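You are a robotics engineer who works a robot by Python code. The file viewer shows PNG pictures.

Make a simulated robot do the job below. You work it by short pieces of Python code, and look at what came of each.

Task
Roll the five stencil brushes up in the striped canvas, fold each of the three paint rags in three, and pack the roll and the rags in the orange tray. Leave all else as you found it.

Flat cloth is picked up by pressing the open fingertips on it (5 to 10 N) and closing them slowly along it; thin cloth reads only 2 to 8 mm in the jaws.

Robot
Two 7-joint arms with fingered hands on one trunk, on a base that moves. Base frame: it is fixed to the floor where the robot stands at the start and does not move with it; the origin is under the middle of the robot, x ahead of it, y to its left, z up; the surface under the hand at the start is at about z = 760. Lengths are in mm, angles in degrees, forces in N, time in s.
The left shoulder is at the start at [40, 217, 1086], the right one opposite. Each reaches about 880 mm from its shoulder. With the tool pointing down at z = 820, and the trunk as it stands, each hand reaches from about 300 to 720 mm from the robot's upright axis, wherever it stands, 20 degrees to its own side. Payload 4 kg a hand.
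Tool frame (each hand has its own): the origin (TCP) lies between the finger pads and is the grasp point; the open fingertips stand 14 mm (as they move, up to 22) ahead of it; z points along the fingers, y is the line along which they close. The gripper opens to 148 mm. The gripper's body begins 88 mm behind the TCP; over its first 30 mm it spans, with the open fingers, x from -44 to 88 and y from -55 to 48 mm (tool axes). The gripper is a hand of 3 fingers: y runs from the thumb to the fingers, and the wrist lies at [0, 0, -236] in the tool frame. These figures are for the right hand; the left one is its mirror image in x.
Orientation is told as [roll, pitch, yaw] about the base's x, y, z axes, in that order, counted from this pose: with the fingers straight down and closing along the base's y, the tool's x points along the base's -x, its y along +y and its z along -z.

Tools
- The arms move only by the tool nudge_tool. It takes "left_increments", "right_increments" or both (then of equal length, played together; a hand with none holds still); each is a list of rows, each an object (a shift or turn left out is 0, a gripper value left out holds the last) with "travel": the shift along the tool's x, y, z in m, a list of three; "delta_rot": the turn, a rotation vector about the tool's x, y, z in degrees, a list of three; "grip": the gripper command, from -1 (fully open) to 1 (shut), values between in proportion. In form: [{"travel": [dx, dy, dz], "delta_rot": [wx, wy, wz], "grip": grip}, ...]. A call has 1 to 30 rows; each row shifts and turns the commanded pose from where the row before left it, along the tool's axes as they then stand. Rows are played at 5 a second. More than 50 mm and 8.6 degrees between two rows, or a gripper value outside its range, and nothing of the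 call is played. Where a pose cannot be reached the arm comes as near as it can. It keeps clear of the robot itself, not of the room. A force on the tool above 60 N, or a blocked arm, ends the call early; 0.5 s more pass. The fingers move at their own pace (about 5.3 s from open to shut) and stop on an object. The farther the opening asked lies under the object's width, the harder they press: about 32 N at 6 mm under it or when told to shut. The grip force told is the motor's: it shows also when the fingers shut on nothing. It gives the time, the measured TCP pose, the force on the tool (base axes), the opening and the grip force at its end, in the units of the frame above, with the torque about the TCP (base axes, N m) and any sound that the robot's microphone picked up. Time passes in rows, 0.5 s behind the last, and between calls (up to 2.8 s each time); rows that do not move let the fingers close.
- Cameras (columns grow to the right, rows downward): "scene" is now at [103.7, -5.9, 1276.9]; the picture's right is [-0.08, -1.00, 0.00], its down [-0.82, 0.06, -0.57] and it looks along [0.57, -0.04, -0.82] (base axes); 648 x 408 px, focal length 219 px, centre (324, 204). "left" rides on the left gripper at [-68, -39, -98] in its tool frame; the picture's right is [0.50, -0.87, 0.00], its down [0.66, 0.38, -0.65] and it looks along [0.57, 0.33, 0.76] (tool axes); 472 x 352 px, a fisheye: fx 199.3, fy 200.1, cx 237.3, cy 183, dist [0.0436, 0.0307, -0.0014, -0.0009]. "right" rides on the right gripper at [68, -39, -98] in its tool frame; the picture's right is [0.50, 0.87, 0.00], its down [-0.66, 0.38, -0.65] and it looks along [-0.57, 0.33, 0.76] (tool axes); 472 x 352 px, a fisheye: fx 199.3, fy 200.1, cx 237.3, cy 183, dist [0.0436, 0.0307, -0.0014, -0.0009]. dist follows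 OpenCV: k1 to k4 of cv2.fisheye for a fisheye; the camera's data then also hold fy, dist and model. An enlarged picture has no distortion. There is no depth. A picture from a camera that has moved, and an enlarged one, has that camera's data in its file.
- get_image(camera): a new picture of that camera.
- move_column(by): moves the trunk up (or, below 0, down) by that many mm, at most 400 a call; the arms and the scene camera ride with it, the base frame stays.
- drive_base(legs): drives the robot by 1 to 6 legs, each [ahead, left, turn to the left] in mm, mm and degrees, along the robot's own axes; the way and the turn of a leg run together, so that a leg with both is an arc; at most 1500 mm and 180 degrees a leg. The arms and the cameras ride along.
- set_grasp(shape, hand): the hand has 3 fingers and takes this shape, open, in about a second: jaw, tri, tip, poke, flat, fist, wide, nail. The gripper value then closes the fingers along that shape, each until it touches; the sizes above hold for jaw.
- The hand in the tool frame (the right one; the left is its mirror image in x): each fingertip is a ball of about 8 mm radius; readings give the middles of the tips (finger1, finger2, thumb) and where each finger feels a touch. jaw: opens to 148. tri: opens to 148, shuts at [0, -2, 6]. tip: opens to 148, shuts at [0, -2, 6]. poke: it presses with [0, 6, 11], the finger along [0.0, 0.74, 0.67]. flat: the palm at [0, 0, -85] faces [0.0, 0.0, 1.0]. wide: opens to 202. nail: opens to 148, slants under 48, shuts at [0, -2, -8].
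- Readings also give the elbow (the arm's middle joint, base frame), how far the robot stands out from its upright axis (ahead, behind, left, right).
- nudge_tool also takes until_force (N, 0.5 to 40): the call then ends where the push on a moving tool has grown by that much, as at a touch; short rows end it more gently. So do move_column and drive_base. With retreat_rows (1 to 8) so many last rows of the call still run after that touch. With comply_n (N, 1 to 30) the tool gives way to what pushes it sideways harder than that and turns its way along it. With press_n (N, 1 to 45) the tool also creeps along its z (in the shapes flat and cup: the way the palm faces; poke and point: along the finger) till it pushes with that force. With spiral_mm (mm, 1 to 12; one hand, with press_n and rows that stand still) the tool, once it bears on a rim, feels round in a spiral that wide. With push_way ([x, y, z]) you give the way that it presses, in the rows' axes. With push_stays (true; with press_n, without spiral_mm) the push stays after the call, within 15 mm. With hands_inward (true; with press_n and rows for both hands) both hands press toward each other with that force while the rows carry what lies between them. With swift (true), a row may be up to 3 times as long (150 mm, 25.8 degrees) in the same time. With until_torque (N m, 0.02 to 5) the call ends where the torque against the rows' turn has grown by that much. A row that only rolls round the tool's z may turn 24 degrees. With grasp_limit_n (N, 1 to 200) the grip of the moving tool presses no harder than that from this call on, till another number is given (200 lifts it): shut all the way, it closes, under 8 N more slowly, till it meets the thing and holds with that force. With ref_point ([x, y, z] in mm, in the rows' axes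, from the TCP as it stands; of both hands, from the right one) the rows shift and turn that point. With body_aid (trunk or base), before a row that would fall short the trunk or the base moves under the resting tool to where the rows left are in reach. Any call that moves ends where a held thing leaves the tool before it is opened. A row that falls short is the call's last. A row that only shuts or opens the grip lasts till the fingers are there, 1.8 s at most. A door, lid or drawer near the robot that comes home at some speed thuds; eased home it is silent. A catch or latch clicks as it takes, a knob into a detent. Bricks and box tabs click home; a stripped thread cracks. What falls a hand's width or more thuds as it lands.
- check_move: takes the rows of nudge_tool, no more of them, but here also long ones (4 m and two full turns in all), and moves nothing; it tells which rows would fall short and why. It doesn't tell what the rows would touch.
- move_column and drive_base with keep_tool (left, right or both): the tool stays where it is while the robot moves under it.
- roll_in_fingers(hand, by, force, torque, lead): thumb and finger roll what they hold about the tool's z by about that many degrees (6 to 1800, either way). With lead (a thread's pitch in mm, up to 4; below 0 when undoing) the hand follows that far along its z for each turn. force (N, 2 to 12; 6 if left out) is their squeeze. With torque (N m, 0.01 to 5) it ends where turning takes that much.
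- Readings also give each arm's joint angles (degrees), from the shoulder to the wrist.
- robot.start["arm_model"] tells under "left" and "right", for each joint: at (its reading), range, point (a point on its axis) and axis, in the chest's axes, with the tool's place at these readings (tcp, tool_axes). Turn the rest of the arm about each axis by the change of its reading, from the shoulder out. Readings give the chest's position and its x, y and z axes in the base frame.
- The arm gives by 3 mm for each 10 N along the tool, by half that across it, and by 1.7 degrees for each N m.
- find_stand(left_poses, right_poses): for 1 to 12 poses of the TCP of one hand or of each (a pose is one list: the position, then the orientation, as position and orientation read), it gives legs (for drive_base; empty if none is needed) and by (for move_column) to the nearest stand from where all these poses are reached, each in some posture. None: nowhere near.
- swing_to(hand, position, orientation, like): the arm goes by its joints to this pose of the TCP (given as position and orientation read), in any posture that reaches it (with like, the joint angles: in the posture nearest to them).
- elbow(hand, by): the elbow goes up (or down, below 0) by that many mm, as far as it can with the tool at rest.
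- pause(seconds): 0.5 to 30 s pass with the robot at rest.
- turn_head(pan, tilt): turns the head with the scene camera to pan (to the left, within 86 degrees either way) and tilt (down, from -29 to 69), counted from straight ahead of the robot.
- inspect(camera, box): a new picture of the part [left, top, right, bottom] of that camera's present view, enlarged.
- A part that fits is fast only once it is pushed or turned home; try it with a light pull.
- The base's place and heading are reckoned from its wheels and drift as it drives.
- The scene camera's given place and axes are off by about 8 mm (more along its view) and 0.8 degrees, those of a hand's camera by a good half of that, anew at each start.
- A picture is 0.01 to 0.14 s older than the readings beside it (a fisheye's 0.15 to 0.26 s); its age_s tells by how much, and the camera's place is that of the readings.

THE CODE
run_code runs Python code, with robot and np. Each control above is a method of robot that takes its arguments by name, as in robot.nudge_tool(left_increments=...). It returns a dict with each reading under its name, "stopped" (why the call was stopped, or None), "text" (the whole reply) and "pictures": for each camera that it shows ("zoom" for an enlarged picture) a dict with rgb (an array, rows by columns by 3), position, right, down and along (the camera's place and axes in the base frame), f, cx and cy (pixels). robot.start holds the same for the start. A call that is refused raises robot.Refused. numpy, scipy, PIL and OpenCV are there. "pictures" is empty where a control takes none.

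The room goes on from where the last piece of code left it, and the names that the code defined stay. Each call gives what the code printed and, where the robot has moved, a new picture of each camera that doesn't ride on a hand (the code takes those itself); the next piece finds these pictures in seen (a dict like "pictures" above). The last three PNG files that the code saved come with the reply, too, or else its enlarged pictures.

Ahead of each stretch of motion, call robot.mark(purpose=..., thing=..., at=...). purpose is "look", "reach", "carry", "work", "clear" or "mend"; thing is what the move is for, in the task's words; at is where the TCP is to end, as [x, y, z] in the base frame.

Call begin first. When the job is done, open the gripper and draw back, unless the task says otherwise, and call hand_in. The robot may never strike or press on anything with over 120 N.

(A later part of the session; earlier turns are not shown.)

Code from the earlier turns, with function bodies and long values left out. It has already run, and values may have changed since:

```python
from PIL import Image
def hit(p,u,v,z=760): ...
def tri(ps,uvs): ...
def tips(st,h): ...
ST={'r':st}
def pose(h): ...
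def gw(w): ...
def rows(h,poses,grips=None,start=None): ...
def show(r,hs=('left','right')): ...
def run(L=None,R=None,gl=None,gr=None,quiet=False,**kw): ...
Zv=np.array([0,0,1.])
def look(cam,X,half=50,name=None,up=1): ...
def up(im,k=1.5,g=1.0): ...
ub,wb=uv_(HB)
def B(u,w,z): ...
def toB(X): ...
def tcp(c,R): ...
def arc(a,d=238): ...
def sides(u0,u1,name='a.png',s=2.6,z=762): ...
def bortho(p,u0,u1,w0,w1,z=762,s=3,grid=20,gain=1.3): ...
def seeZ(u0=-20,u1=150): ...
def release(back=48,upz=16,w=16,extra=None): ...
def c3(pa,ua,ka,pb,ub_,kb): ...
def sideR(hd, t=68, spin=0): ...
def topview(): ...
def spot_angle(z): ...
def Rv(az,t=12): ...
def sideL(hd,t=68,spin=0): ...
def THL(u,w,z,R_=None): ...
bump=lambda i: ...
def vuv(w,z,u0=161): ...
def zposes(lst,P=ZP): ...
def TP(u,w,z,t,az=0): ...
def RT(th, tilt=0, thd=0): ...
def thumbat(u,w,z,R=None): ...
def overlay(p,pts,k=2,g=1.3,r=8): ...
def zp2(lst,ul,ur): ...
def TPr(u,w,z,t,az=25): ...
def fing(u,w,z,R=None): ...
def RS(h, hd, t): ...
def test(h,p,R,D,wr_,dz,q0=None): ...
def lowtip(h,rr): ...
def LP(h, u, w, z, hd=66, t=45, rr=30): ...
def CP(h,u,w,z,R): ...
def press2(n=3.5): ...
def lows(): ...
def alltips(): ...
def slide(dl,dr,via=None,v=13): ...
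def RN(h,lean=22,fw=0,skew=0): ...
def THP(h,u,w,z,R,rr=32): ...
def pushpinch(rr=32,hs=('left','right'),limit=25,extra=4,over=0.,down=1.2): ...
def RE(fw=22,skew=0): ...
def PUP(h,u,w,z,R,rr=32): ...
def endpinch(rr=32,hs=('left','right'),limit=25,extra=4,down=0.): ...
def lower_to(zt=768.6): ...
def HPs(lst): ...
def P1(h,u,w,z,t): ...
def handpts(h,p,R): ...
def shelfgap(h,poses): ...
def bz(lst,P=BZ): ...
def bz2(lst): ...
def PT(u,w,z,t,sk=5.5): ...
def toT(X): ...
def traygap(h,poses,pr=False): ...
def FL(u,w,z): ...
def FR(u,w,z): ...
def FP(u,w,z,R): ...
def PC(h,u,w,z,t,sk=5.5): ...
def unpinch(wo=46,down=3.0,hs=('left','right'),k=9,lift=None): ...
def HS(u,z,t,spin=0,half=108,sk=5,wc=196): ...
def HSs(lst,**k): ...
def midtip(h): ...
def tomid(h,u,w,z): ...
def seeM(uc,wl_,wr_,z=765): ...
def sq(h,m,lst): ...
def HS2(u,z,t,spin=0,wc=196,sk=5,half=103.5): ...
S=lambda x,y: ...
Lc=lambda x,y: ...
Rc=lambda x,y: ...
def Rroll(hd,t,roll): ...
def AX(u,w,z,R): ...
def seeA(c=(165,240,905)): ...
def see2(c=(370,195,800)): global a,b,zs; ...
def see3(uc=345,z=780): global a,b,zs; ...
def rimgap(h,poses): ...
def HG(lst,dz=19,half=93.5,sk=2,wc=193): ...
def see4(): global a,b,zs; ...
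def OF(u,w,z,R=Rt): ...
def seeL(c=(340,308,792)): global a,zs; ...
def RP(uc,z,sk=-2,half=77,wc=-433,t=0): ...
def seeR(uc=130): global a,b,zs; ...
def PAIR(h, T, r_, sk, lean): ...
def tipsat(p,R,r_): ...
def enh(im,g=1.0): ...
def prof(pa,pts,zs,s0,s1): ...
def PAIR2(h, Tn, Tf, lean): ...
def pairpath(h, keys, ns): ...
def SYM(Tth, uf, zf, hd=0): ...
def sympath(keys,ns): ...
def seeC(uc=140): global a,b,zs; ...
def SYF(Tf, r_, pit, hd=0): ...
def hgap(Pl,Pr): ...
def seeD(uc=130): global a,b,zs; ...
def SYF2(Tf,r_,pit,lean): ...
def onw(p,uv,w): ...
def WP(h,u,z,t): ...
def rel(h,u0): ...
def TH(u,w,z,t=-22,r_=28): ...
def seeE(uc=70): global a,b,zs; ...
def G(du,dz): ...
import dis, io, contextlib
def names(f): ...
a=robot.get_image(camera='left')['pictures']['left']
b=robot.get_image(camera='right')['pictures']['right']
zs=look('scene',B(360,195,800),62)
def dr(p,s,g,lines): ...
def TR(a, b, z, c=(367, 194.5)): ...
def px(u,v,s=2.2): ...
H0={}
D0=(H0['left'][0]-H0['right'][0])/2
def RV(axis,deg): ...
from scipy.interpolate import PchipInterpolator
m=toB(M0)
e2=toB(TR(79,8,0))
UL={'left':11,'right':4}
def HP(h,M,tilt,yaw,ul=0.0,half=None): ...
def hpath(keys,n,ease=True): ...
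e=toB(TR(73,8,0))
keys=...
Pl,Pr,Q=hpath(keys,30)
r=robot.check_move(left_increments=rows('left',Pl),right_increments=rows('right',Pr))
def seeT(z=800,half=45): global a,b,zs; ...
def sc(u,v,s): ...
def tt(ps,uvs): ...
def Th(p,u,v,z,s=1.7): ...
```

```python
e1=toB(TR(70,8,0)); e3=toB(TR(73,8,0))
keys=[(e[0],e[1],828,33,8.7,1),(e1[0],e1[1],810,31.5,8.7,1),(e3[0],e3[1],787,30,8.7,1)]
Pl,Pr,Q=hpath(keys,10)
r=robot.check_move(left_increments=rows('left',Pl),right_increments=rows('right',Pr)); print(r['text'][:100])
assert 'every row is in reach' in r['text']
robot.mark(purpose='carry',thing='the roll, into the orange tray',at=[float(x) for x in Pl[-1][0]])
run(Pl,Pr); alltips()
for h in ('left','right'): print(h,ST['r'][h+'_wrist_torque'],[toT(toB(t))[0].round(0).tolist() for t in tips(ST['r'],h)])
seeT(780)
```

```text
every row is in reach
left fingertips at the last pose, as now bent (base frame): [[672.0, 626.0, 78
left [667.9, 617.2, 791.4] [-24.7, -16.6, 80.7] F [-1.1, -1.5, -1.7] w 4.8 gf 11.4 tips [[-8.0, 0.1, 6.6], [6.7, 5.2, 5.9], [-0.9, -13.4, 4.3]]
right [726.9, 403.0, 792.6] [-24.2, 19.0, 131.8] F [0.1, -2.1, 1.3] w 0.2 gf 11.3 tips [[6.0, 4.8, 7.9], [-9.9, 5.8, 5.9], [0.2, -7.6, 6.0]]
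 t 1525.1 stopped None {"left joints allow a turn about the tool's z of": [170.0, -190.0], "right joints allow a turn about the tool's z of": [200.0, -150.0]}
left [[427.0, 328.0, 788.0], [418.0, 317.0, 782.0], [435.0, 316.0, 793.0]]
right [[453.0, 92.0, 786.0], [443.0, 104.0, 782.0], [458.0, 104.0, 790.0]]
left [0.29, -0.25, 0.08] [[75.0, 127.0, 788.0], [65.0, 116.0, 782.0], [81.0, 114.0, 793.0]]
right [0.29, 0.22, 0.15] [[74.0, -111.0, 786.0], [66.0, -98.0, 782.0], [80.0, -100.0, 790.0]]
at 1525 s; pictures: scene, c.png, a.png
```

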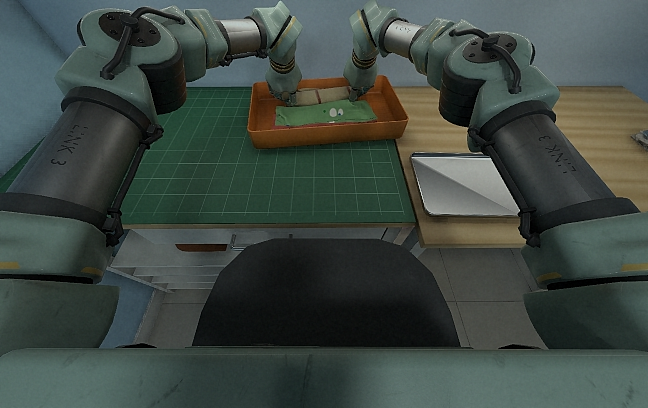

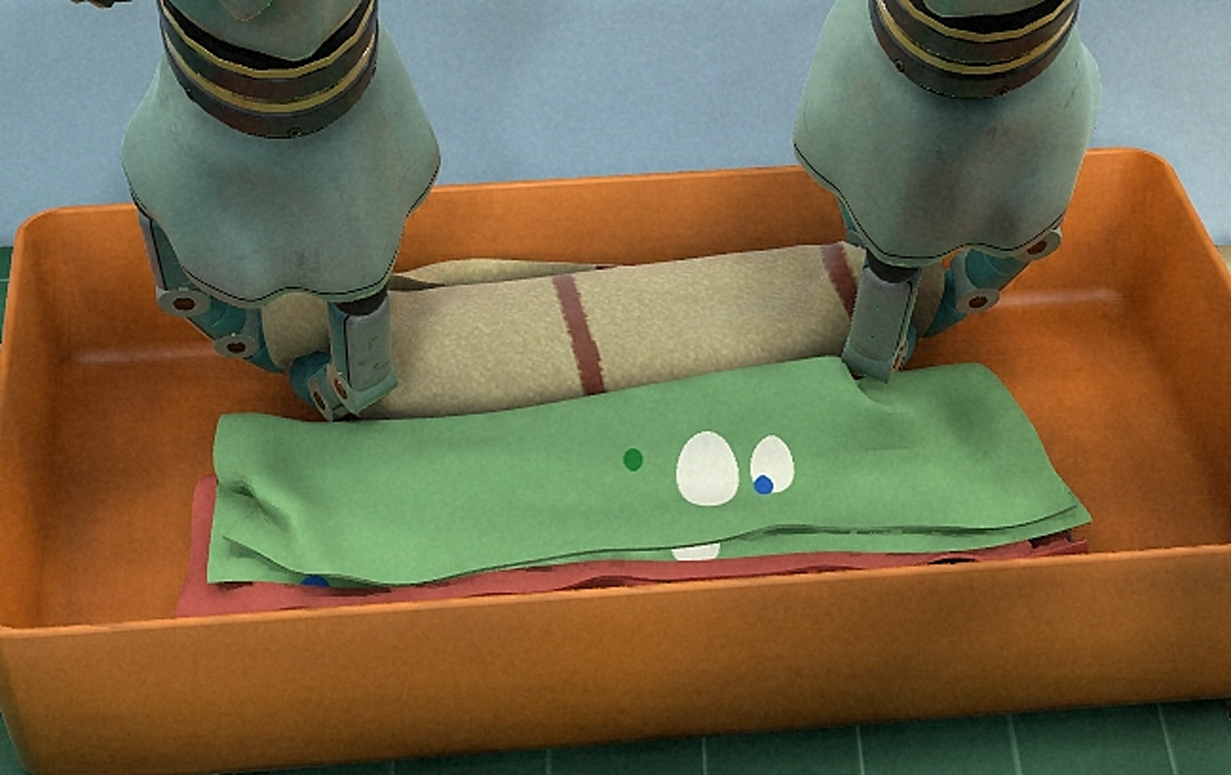

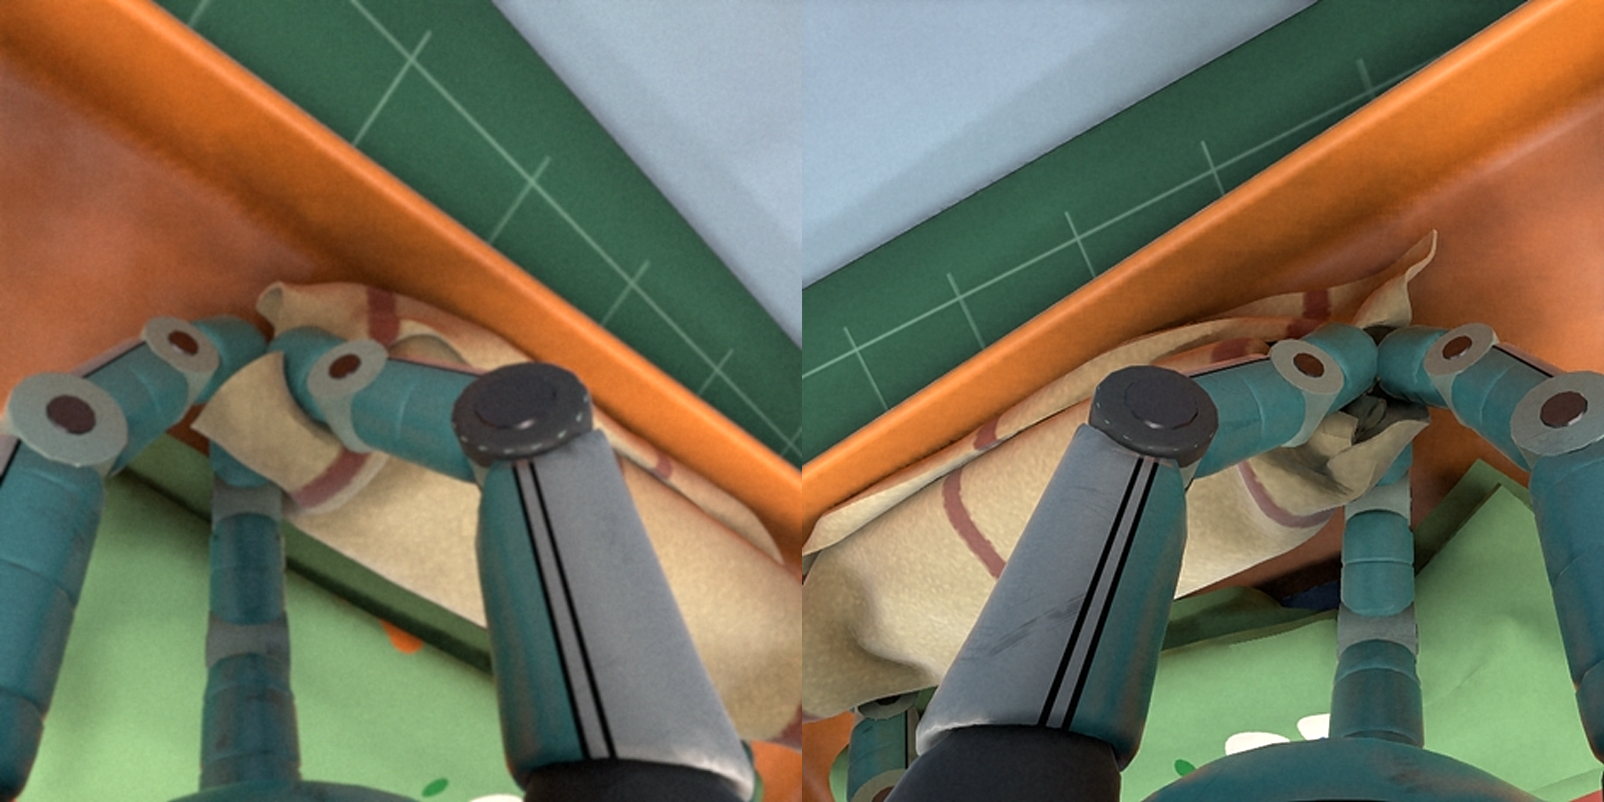

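```python
print('crest mid',tt([a,b,zs],[sc(662,467,1.7),sc(987-802,437,1.7),sc(603,267,1.9)]))
print('green dot',tt([a,zs],[sc(434,788,1.7),sc(632,459,1.9)]))
stripe_s=[sc(u,v,1.9) for u,v in [(563,276),(570,300),(579,330),(587,360),(593,392)]]
stripe_r=[sc(u-802,v,1.7) for u,v in [(955,473),(951,495),(961,520),(978,546),(998,572)]]
try:
    c3(zs,[(563,276),(570,300),(579,330),(587,360),(593,392)],1.9,b,[(u-802,v) for u,v in [(955,473),(951,495),(961,520),(978,546),(998,572)]],1.7)
except Exception as ex: print(ex)
ST['r']=robot.pause(seconds=0.5); show(ST['r'])
```

```text
crest mid (array([108.1,   3.7, 789.7]), '')
green dot (array([ -8. ,   5.4, 786.4]), '')
[[465.0, 225.0, 791.0], [442.0, 222.0, 794.0], [435.0, 221.0, 790.0], [433.0, 221.0, 784.0], [430.0, 222.0, 778.0]]
left [667.9, 616.9, 791.4] [-24.7, -16.6, 80.6] F [-1.2, -1.4, -1.7] w 4.8 gf 11.2 tips [[-8.0, 0.1, 6.6], [6.7, 5.2, 5.9], [-0.9, -13.4, 4.3]]
right [727.2, 402.9, 792.6] [-24.2, 19.0, 131.8] F [-0.1, -1.9, 1.3] w 0.2 gf 10.9 tips [[6.0, 4.8, 7.9], [-9.9, 5.8, 5.9], [0.2, -7.6, 6.0]]
 t 1525.9 stopped None {'left_mean force': [-1.05, -1.41, -1.63], 'right_mean force': [0.11, -1.69, 1.36]}
at 1526 s; pictures: scene
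```

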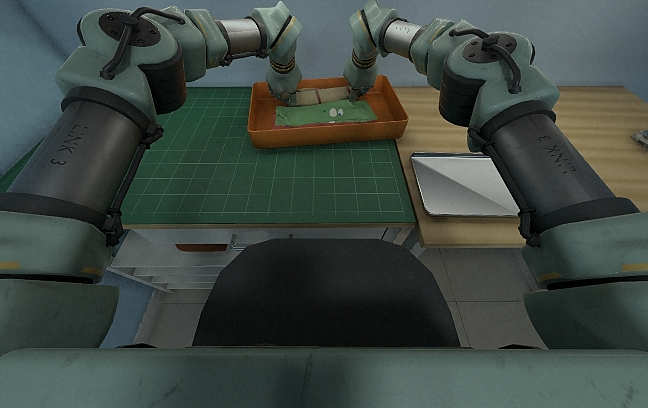

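```python
av=TR(1,0,0)-TR(0,0,0); bv=TR(0,1,0)-TR(0,0,0)
steps=[(0,0,-1.5,5),(1,0,-1.5,10),(2.5,0.5,0,16),(4,1,1.5,22),(6,2,3.5,27),(8,2.5,5.5,32),(11,3,7,34),(15,3,8.5,34),(19,3,10.5,34),(22,2,13,34)]
PP={};GG={}
for h,s in (('left',1),('right',-1)):
    p,R=Pl[-1] if h=='left' else Pr[-1]
    PP[h]=[(p+s*o*bv+f*av+z*Zv,R) for o,f,z,w in steps]; GG[h]=[gw(w) for *_,w in steps]
    print(h,rimgap(h,PP[h]),traygap(h,PP[h]))
r=robot.check_move(left_increments=rows('left',PP['left']),right_increments=rows('right',PP['right'])); print(r['text'][:200])
```

```text
left 12 12
right 16 16
every row is in reach
left fingertips at the last pose, as now bent (base frame): [[668.0, 648.0, 800.0], [661.0, 635.0, 795.0], [678.0, 637.0, 805.0]]
right fingertips at the last pose, as now bent (
at 1526 s; pictures: scene
```

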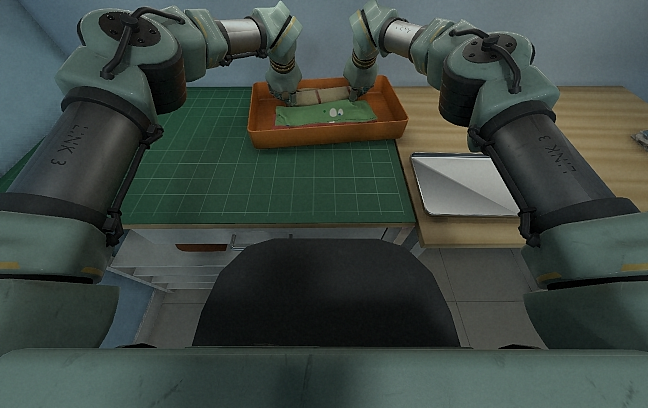

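```python
robot.mark(purpose='clear',thing='the roll in the orange tray',at=[float(x) for x in PP['left'][-1][0]])
for h in PP:
    PP[h]=[PP[h][0]]+PP[h]; GG[h]=[gw(7),gw(11),gw(16),gw(21),gw(26),gw(31),gw(34),gw(34),gw(34),gw(34),gw(34)]
run(PP['left'],PP['right'],GG['left'],GG['right']); alltips()
seeT(780)
```

```text
left [664.0, 639.2, 804.4] [-24.6, -16.6, 81.1] F [-1.0, -2.2, -2.6] w 32.8 gf 0.0 tips [[-20.8, 12.5, 6.3], [20.9, 11.8, 6.0], [-0.2, -24.6, 5.7]]
right [734.3, 381.8, 806.1] [-24.3, 19.0, 131.8] F [0.9, -2.0, 1.4] w 34.6 gf 0.1 tips [[21.5, 13.2, 5.5], [-21.6, 11.6, 7.0], [0.0, -25.9, 6.0]]
 t 1529.0 stopped None {"left joints allow a turn about the tool's z of": [170.0, -180.0], "right joints allow a turn about the tool's z of": [200.0, -150.0]}
left [[420.0, 367.0, 800.0], [408.0, 329.0, 788.0], [444.0, 334.0, 809.0]]
right [[458.0, 53.0, 803.0], [438.0, 88.0, 789.0], [474.0, 94.0, 811.0]]
at 1529 s; pictures: scene, c.png, a.png
```

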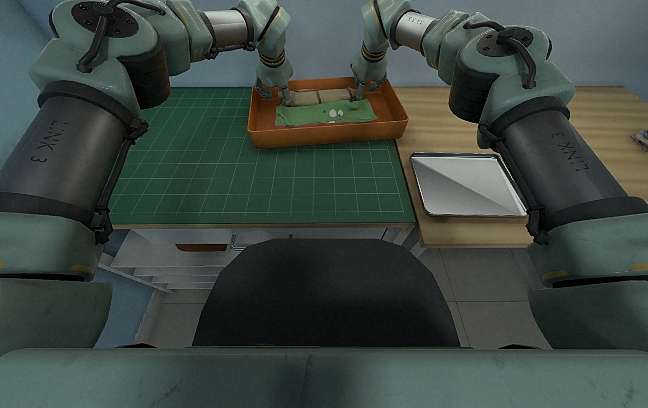

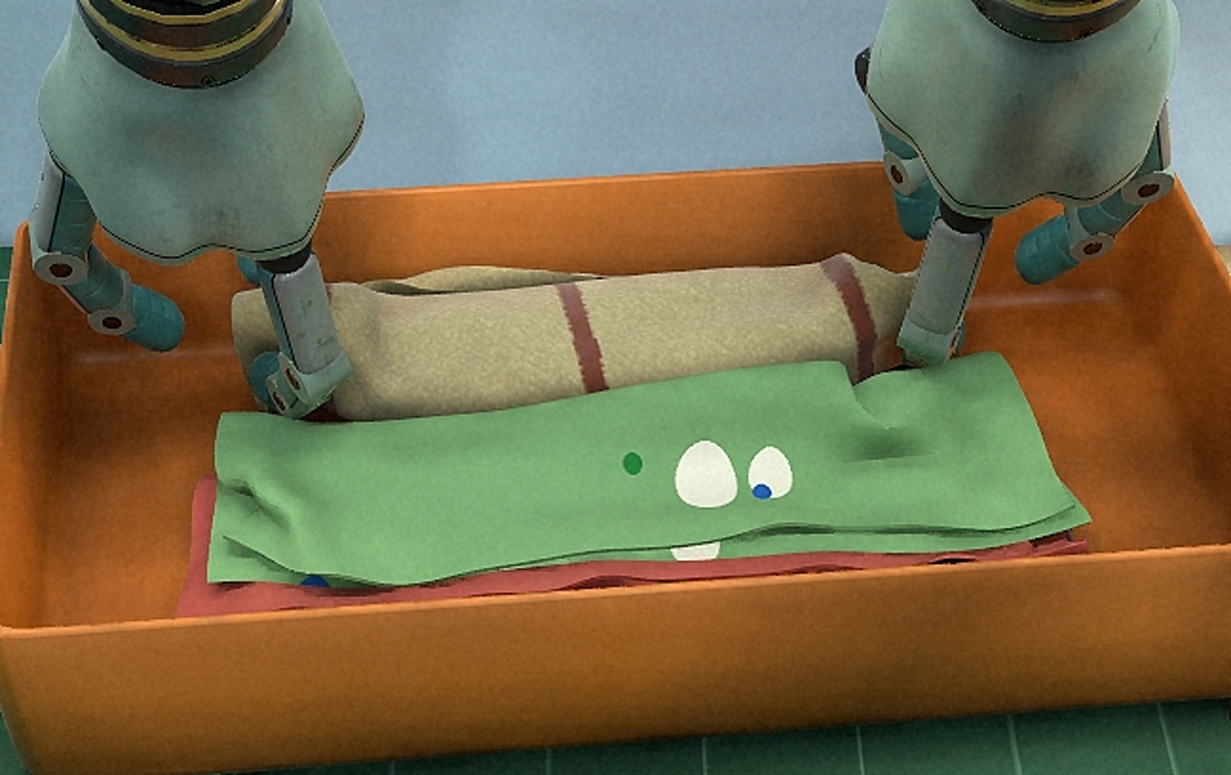

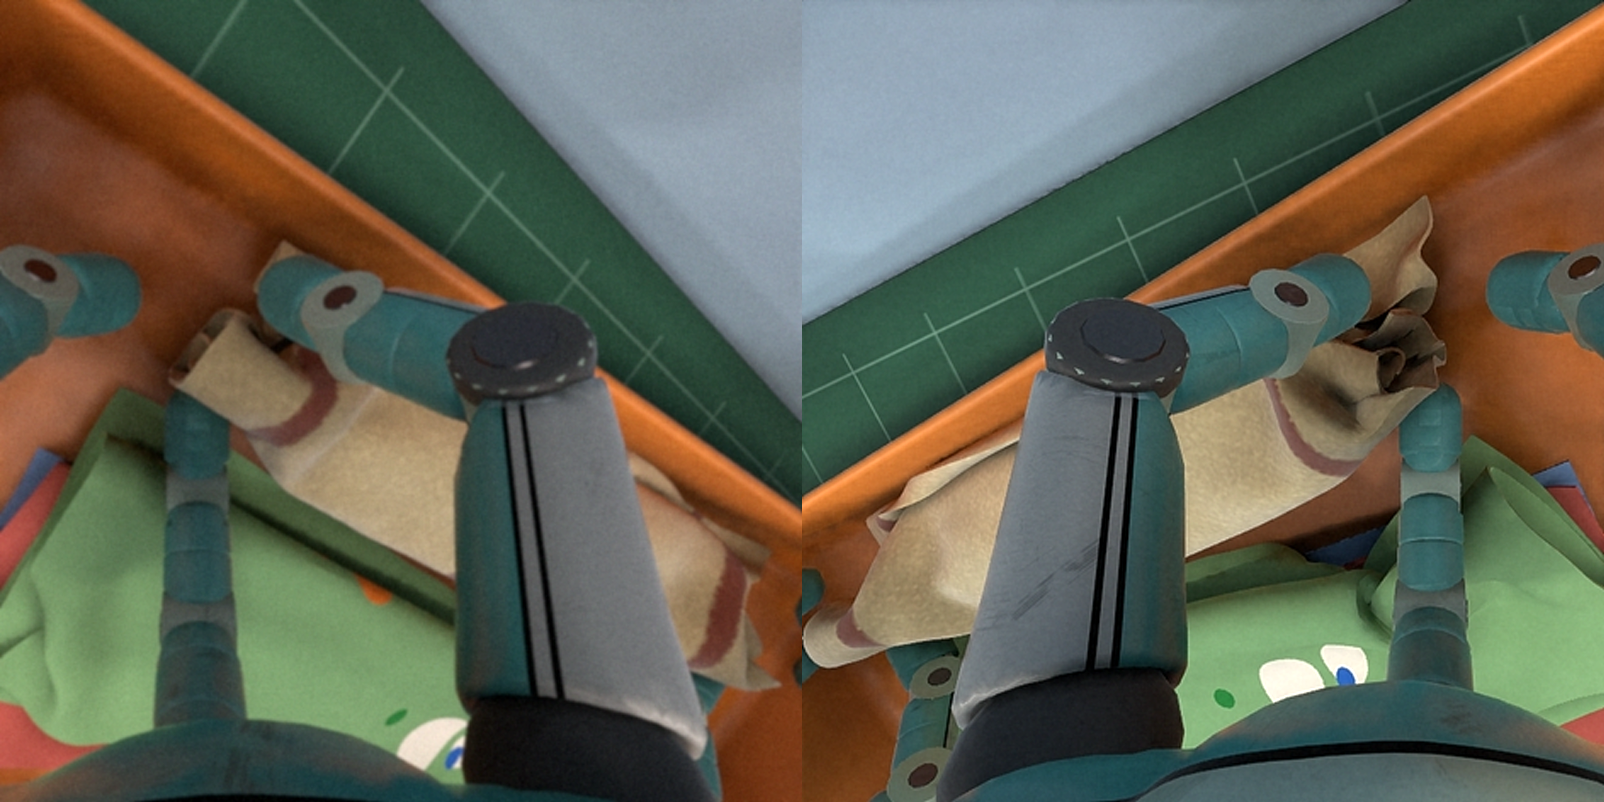

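```python
steps=[(1,-3,1.5,0),(2,-8,5,0),(3,-14,11,0.5),(3,-21,20,1),(2,-29,30,2),(0,-37,40,3),(-2,-44,48,4),(-3,-48,52,4.5)]
PP={}
for h,s in (('left',1),('right',-1)):
    p,R=pose(h)
    PP[h]=[(p+s*o*bv+f*av+z*Zv,RV(bv,-t)@R) for o,f,z,t in steps]
    print(h,rimgap(h,PP[h]),shelfgap(h,PP[h]))
r=robot.check_move(left_increments=rows('left',PP['left']),right_increments=rows('right',PP['right'])); print(r['text'][:60])
assert 'every row is in reach' in r['text'] and min(shelfgap(h,PP[h]) for h in PP)>20
robot.mark(purpose='clear',thing='the roll in the orange tray',at=[float(x) for x in PP['left'][-1][0]])
run(PP['left'],PP['right']); alltips()
zs=look('scene',TR(20,5,780),45); Image.fromarray(up(zs['rgb'],1.9,1.7)).save('c.png')
a=look('left',TR(50,70,780),110); b=look('right',TR(50,-60,780),110)
Image.fromarray(np.hstack([up(a['rgb'],1.7,1.4),up(b['rgb'],1.7,1.4)])).save('a.png')
```

```text
left 16 32
right 23 24
every row is in reach
left fingertips at the last pose, as n
left [617.9, 623.9, 856.4] [-29.1, -18.5, 82.4] F [-0.5, -1.0, -2.2] w 32.8 gf 0.1 tips [[-20.8, 12.5, 6.3], [20.9, 11.8, 6.0], [-0.2, -24.6, 5.7]]
right [686.1, 372.1, 857.7] [-28.9, 21.2, 130.6] F [0.8, -2.2, 1.5] w 34.6 gf 0.1 tips [[21.5, 13.2, 5.5], [-21.6, 11.6, 7.0], [0.0, -25.9, 6.0]]
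 t 1531.5 stopped None {"left joints allow a turn about the tool's z of": [190.0, -180.0], "right joints allow a turn about the tool's z of": [200.0, -170.0]}
left [[372.0, 359.0, 852.0], [362.0, 321.0, 839.0], [396.0, 326.0, 863.0]]
right [[410.0, 50.0, 855.0], [390.0, 85.0, 839.0], [425.0, 91.0, 864.0]]
at 1532 s; pictures: scene, c.png, a.png
```

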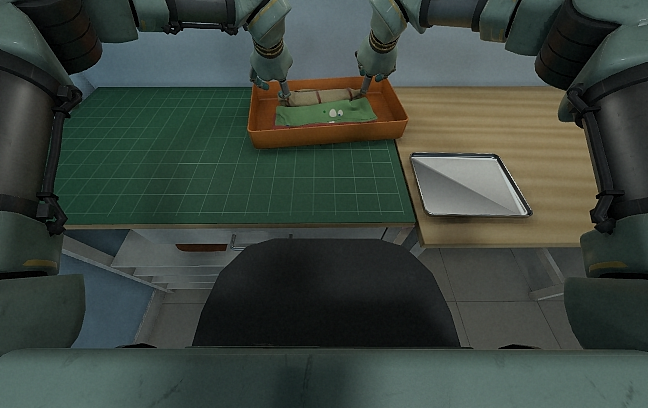

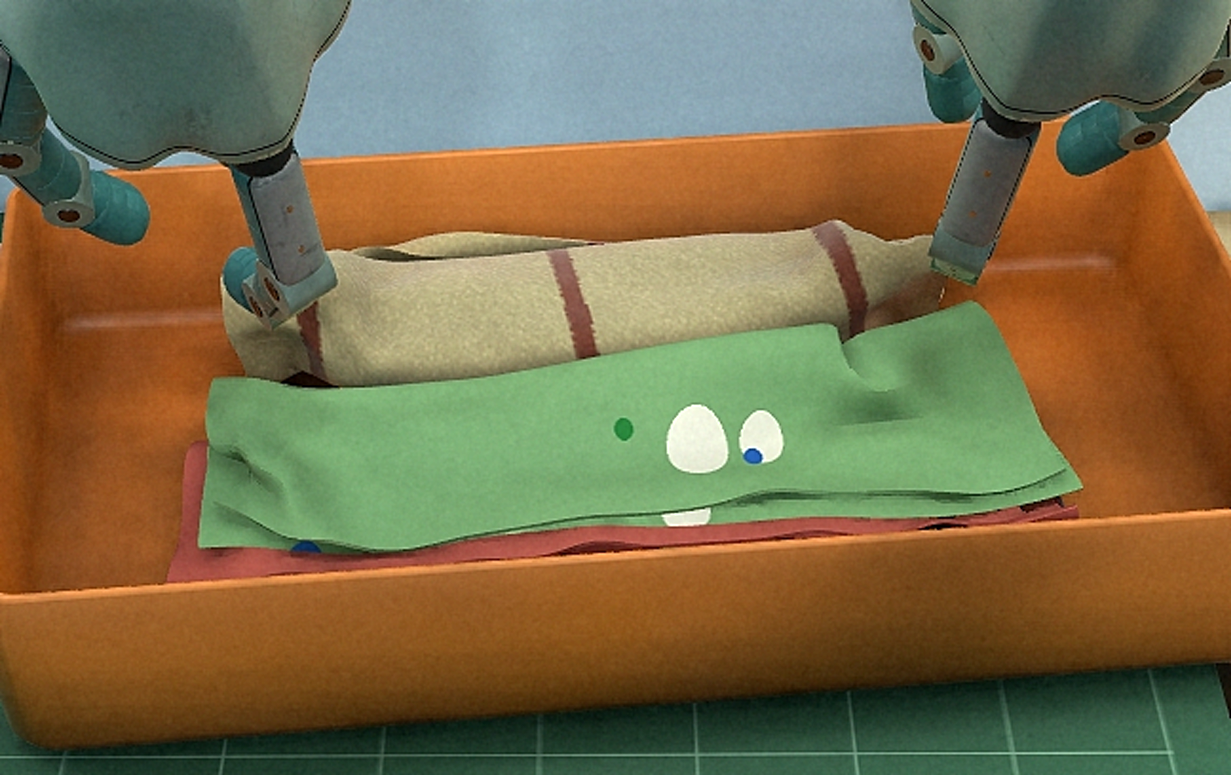

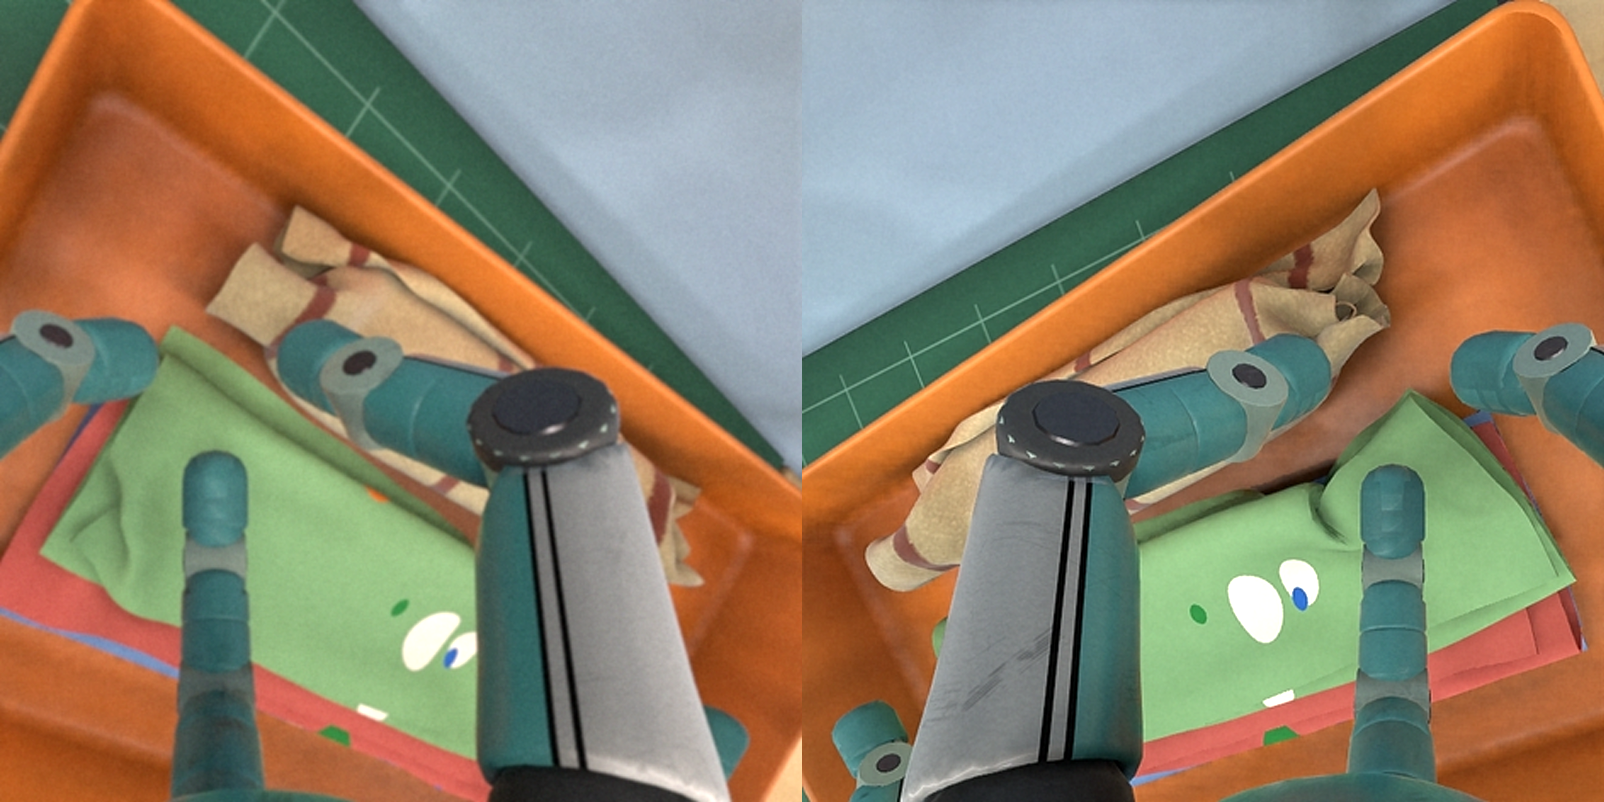

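```python
a=look('left',TR(10,90,780),120); b=look('right',TR(10,-80,780),120)
A=bortho(a,250,490,180,400,z=780,s=3.2,gain=1.3); Bq=bortho(b,260,500,-10,210,z=780,s=3.2,gain=1.3)
Image.fromarray(np.hstack([A,Bq])).save('b.png')
a3=look('left',TR(80,110,778),40); b3=look('right',TR(80,-100,778),40)
Image.fromarray(np.hstack([up(a3['rgb'],1.7,1.5),up(b3['rgb'],1.7,1.5)])).save('a.png')
b4=look('right',TR(0,-100,785),75); z4=look('scene',TR(0,-90,785),22)
im=np.zeros((802,802+1100,3),np.uint8); x=up(b4['rgb'],1.7,1.4); im[:x.shape[0],:x.shape[1]]=x[:802,:802]; y=up(z4['rgb'],1.69,1.7); im[:y.shape[0],802:802+y.shape[1]]=y
Image.fromarray(im).save('c.png')
```

```text
at 1532 s; pictures: b.png, a.png, c.png
```

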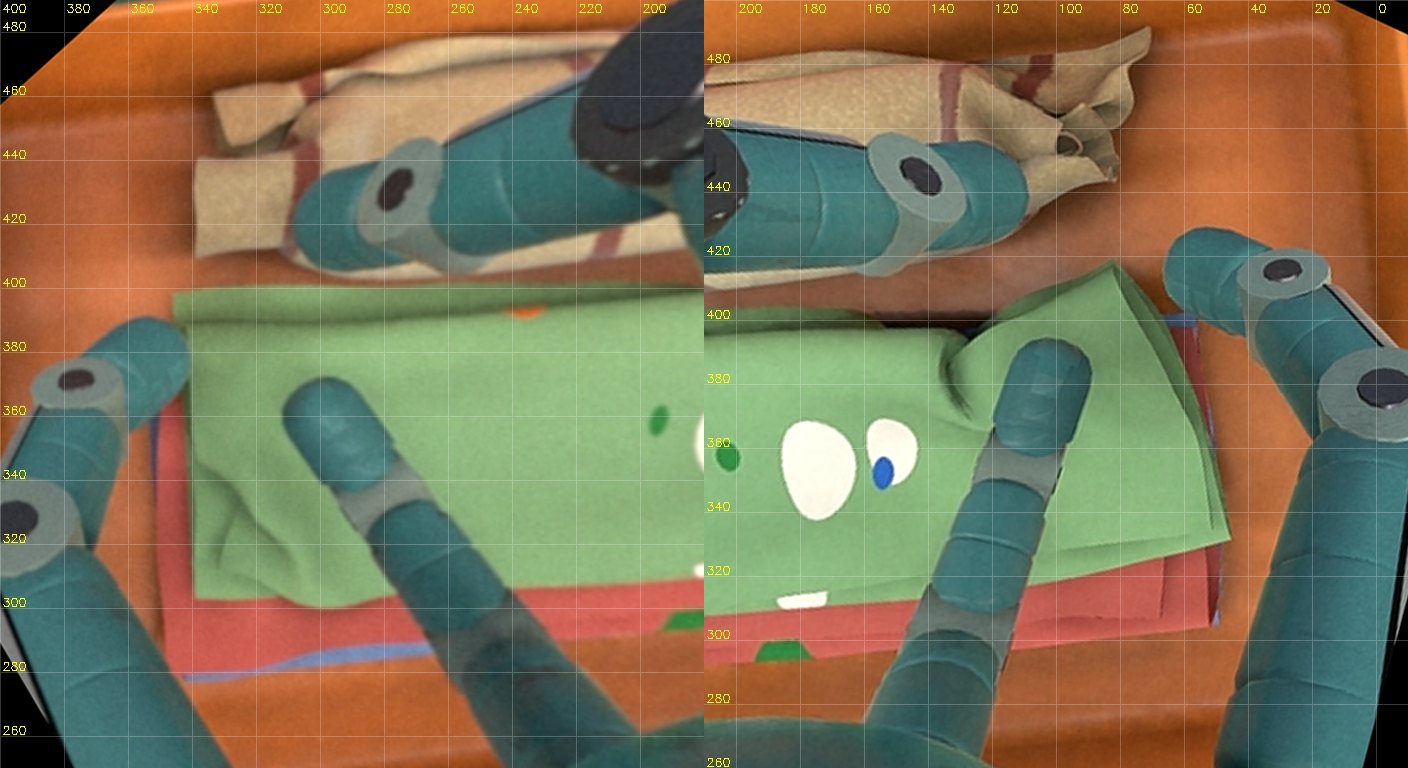

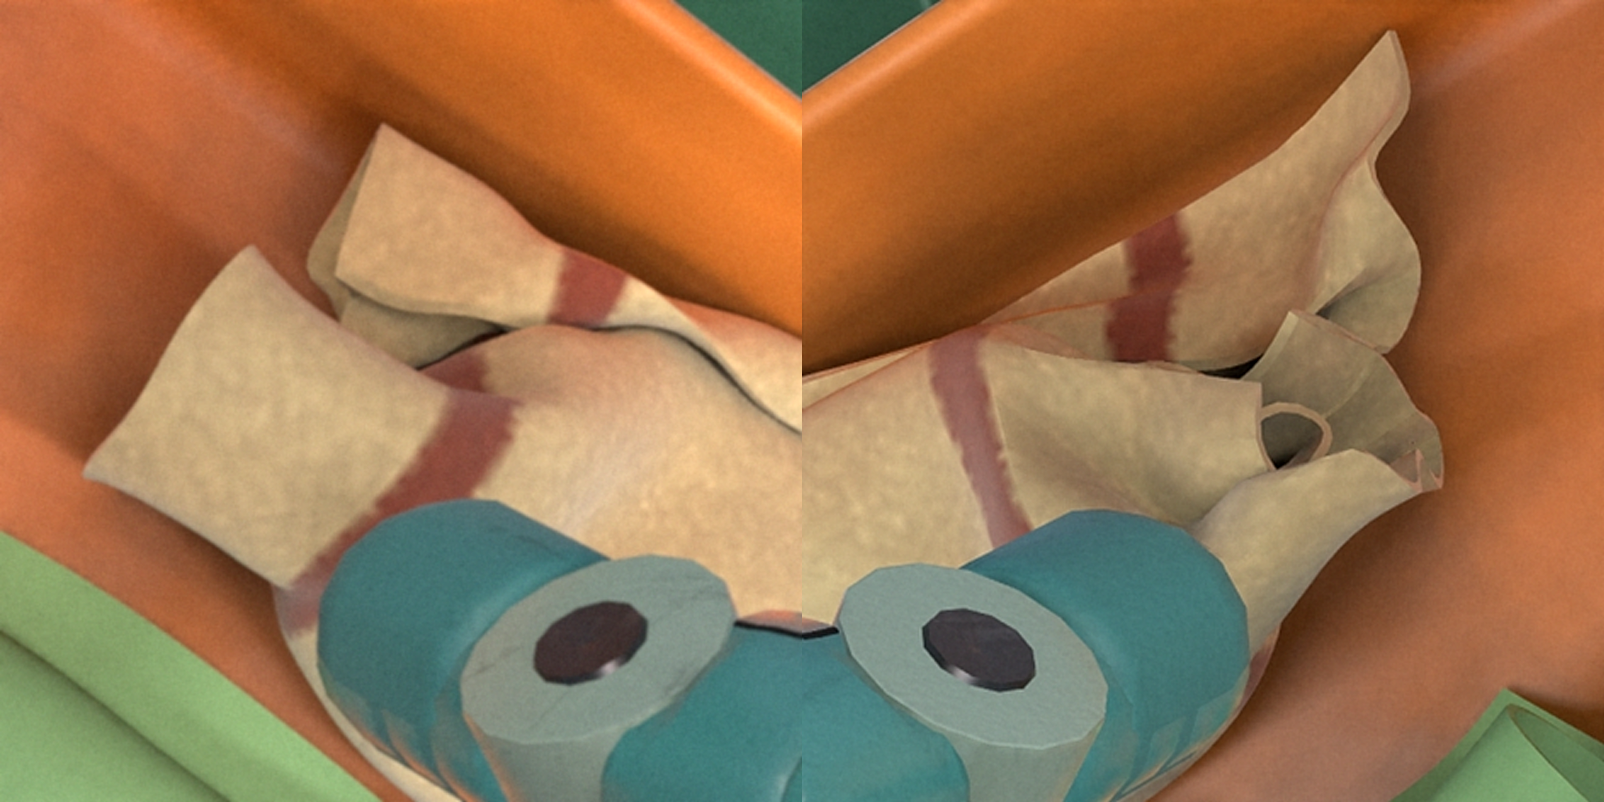

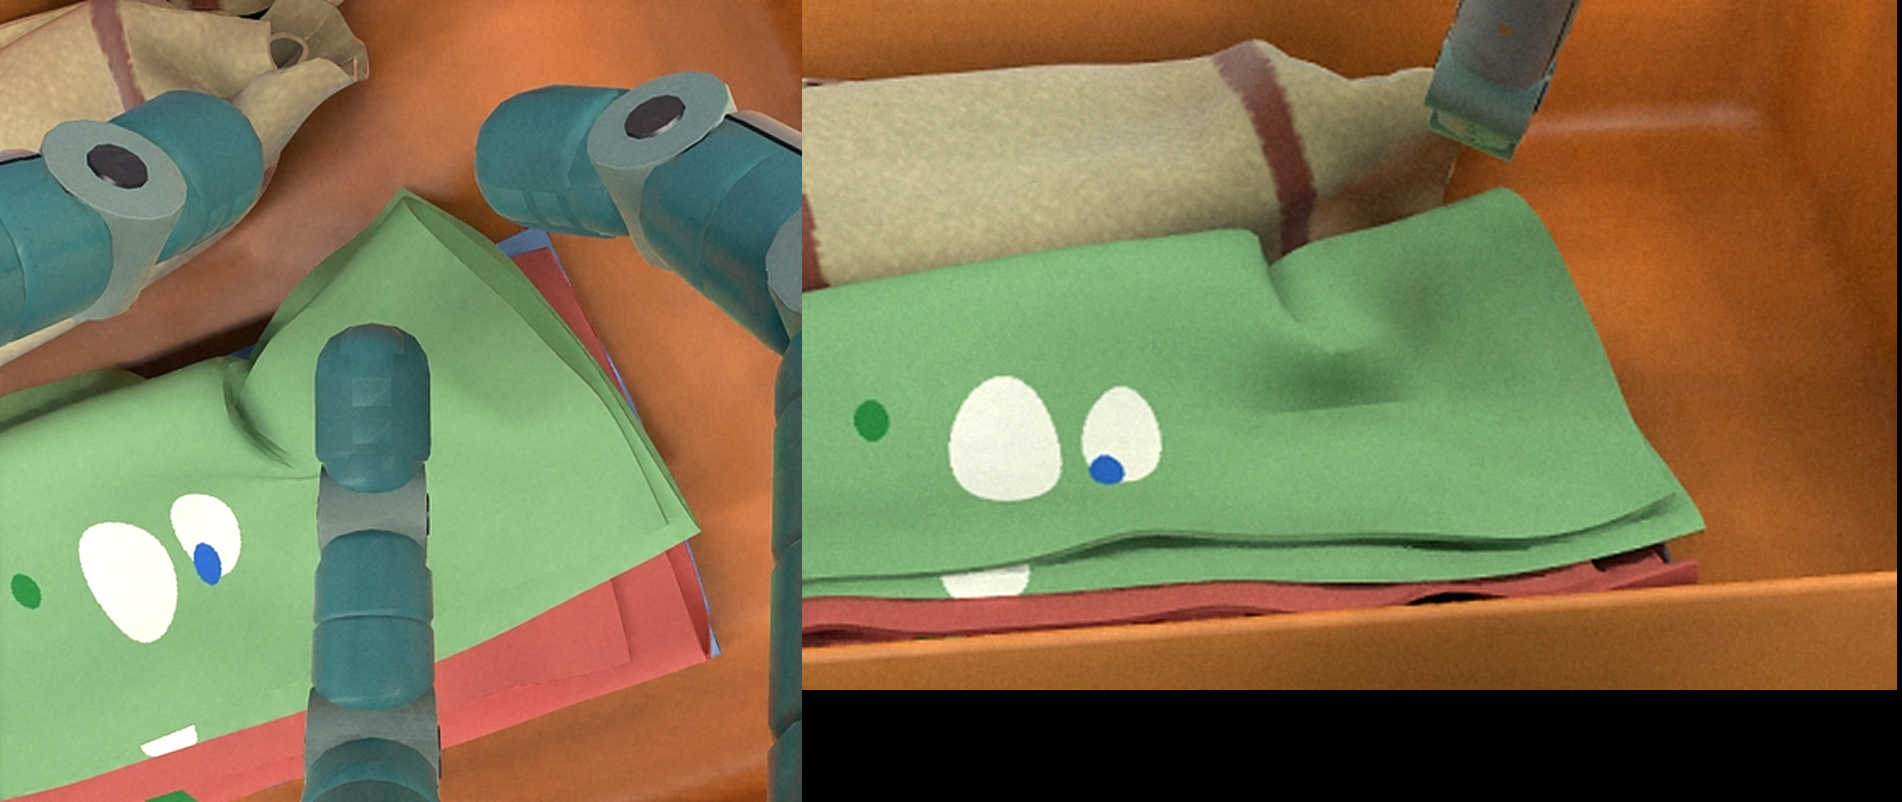

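```python
print('corner',tt([z4,b4],[sc(1505-802,188,1.69),sc(408,197,1.7)]))
print('kink top',tt([z4,b4],[sc(1252-802,231,1.69),sc(228,362,1.7)]))
print('kink end',tt([z4,b4],[sc(1335-802,351,1.69),sc(293,467,1.7)]))
print('blue dot',tt([z4,b4],[sc(1107-802,470,1.69),sc(207,563,1.7)]))
print('white1',tt([z4,b4],[sc(1004-802,440,1.69),sc(129,581,1.7)]))
print('white2 top',tt([z4,b4],[sc(1121-802,387,1.69),sc(195,494,1.7)]))
print('green dot',tt([z4,b4],[sc(871-802,420,1.69),sc(26,591,1.7)]))
print('near right corner',tt([z4,b4],[sc(1703-802,528,1.69),sc(700,533,1.7)]))
print('top near right corner',tt([z4,b4],[sc(1674-802,496,1.69),sc(668,524,1.7)]))
print('red corner',tt([z4,b4],[sc(1697-802,565,1.69),sc(708,655,1.7)]))
```

```text
corner (array([  35. , -122. ,  797.5]), '')
kink top (array([ 21.7, -71.9, 798.8]), '')
kink end (array([ -6.2, -78.5, 793.9]), '')
blue dot (array([-19.6, -37.9, 778.5]), '')
white1 (array([-15.4, -19.3, 782.9]), '')
white2 top (array([ -2.4, -44. , 783.4]), '')
green dot (array([ -8.2,   5.6, 784.3]), '')
near right corner (array([ -52.1, -144.5,  780.5]), '')
top near right corner (array([ -46.8, -139.5,  784. ]), '')
red corner (array([ -73.4, -136.4,  788.4]), '')
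at 1532 s; pictures: none, as the robot has not moved
```

```python
K=np.array([(0,0,0,0),(-70,24,2,0),(-150,44,0,6),(-215,54,-10,14),(-260,58,-18,20)],float)  # du,dz,dtilt,outward
d=np.r_[0,np.cumsum(np.linalg.norm(np.diff(K[:,:2],axis=0),axis=1))]
f=PchipInterpolator(d,K,axis=0); n=24
v=np.minimum(1,np.minimum((np.arange(n)+0.7)/3,(n-np.arange(n)-0.3)/7)); Q=f(np.cumsum(v)/v.sum()*d[-1])
PP={};GG={}
for h,s in (('left',1),('right',-1)):
    p,R=pose(h)
    PP[h]=[(p+q[0]*ub+q[1]*Zv+s*q[3]*wb,RV(wb,-q[2])@R) for q in Q]
    GG[h]=[gw(min(148,34+max(0,i-3)*5.8)) for i in range(n)]
    lows=[]
    for (pp,RR),g in zip(PP[h],GG[h]):
        r_=8+(1-g)/2*74
        T=np.array(tipsat(pp,RR,r_)); lows.append(T[:,2].min().round())
    print(h,'rim',rimgap(h,PP[h]),'shelf',shelfgap(h,PP[h]),lows)
r=robot.check_move(left_increments=rows('left',PP['left'],GG['left']),right_increments=rows('right',PP['right'],GG['right'])); print(r['text'][:300]); print(hgap(PP['left'],PP['right']))
```

```text
left rim 46 shelf 37 [np.float64(840.0), np.float64(843.0), np.float64(847.0), np.float64(851.0), np.float64(854.0), np.float64(857.0), np.float64(859.0), np.float64(861.0), np.float64(864.0), np.float64(866.0), np.float64(867.0), np.float64(869.0), np.float64(871.0), np.float64(872.0), np.float64(874.0), np.float64(877.0), np.float64(879.0), np.float64(881.0), np.float64(883.0), np.float64(884.0), np.float64(885.0), np.float64(885.0), np.float64(885.0), np.float64(885.0)]
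right rim 45 shelf 26 [np.float64(840.0), np.float64(843.0), np.float64(847.0), np.float64(852.0), np.float64(854.0), np.float64(857.0), np.float64(859.0), np.float64(861.0), np.float64(863.0), np.float64(865.0), np.float64(867.0), np.float64(869.0), np.float64(870.0), np.float64(872.0), np.float64(874.0), np.float64(877.0), np.float64(880.0), np.float64(882.0), np.float64(884.0), np.float64(885.0), np.float64(886.0), np.float64(887.0), np.float64(887.0), np.float64(887.0)]
every row is in reach
left fingertips at the last pose, as now bent (base frame): [[353.0, 630.0, 911.0], [344.0, 590.0, 901.0], [383.0, 601.0, 913.0]]
right fingertips at the last pose, as now bent (base frame): [[441.0, 291.0, 911.0], [411.0, 322.0, 903.0], [451.0, 333.0, 916.0]]
[101, 101, 101, 101, 101, 101, 101, 102, 103, 106, 108, 111, 114, 117, 120, 124, 127, 131, 133, 136, 138, 139, 140, 141]
at 1532 s; pictures: scene
```

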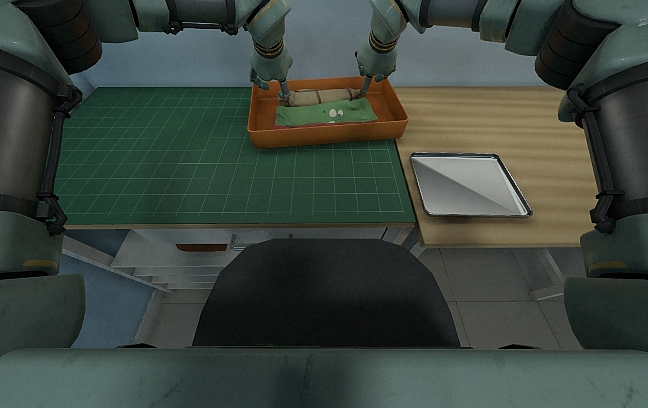

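```python
robot.mark(purpose='clear',thing='the packed orange tray',at=[float(x) for x in PP['left'][-1][0]])
run(PP['left'],PP['right'],GG['left'],GG['right']); alltips()
zs=look('scene',TR(10,0,785),52); Image.fromarray(up(zs['rgb'],1.9,1.7)).save('c.png')
a=look('left',TR(10,20,780),90); b=look('right',TR(10,-10,780),90)
Image.fromarray(np.hstack([up(a['rgb'],1.7,1.4),up(b['rgb'],1.7,1.4)])).save('a.png')
s0=robot.start['pictures']['scene']; s1=robot.get_image(camera='scene')['pictures']['scene']
Image.fromarray(np.vstack([up(s0['rgb'],1.8,1.4),up(s1['rgb'],1.8,1.4)])).save('b.png')
```

```text
left [358.1, 606.0, 914.4] [-11.1, -12.8, 77.6] F [-0.1, -2.0, -1.7] w 147.6 gf 0.0 tips [[-69.9, 41.1, 6.8], [70.5, 40.9, 6.1], [-1.1, -81.2, 5.6]]
right [432.0, 315.4, 916.0] [-13.7, 10.8, 134.9] F [0.6, -0.1, 0.2] w 148.0 gf 0.0 tips [[70.3, 41.3, 6.1], [-70.7, 41.7, 5.3], [0.1, -82.3, 6.1]]
 t 1537.4 stopped None {"left joints allow a turn about the tool's z of": [200.0, -150.0], "right joints allow a turn about the tool's z of": [200.0, -180.0]}
left [[103.0, 435.0, 916.0], [54.0, 307.0, 885.0], [189.0, 325.0, 925.0]]
right [[156.0, -25.0, 914.0], [73.0, 86.0, 888.0], [209.0, 106.0, 929.0]]
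at 1537 s; pictures: scene, c.png, a.png, b.png
```

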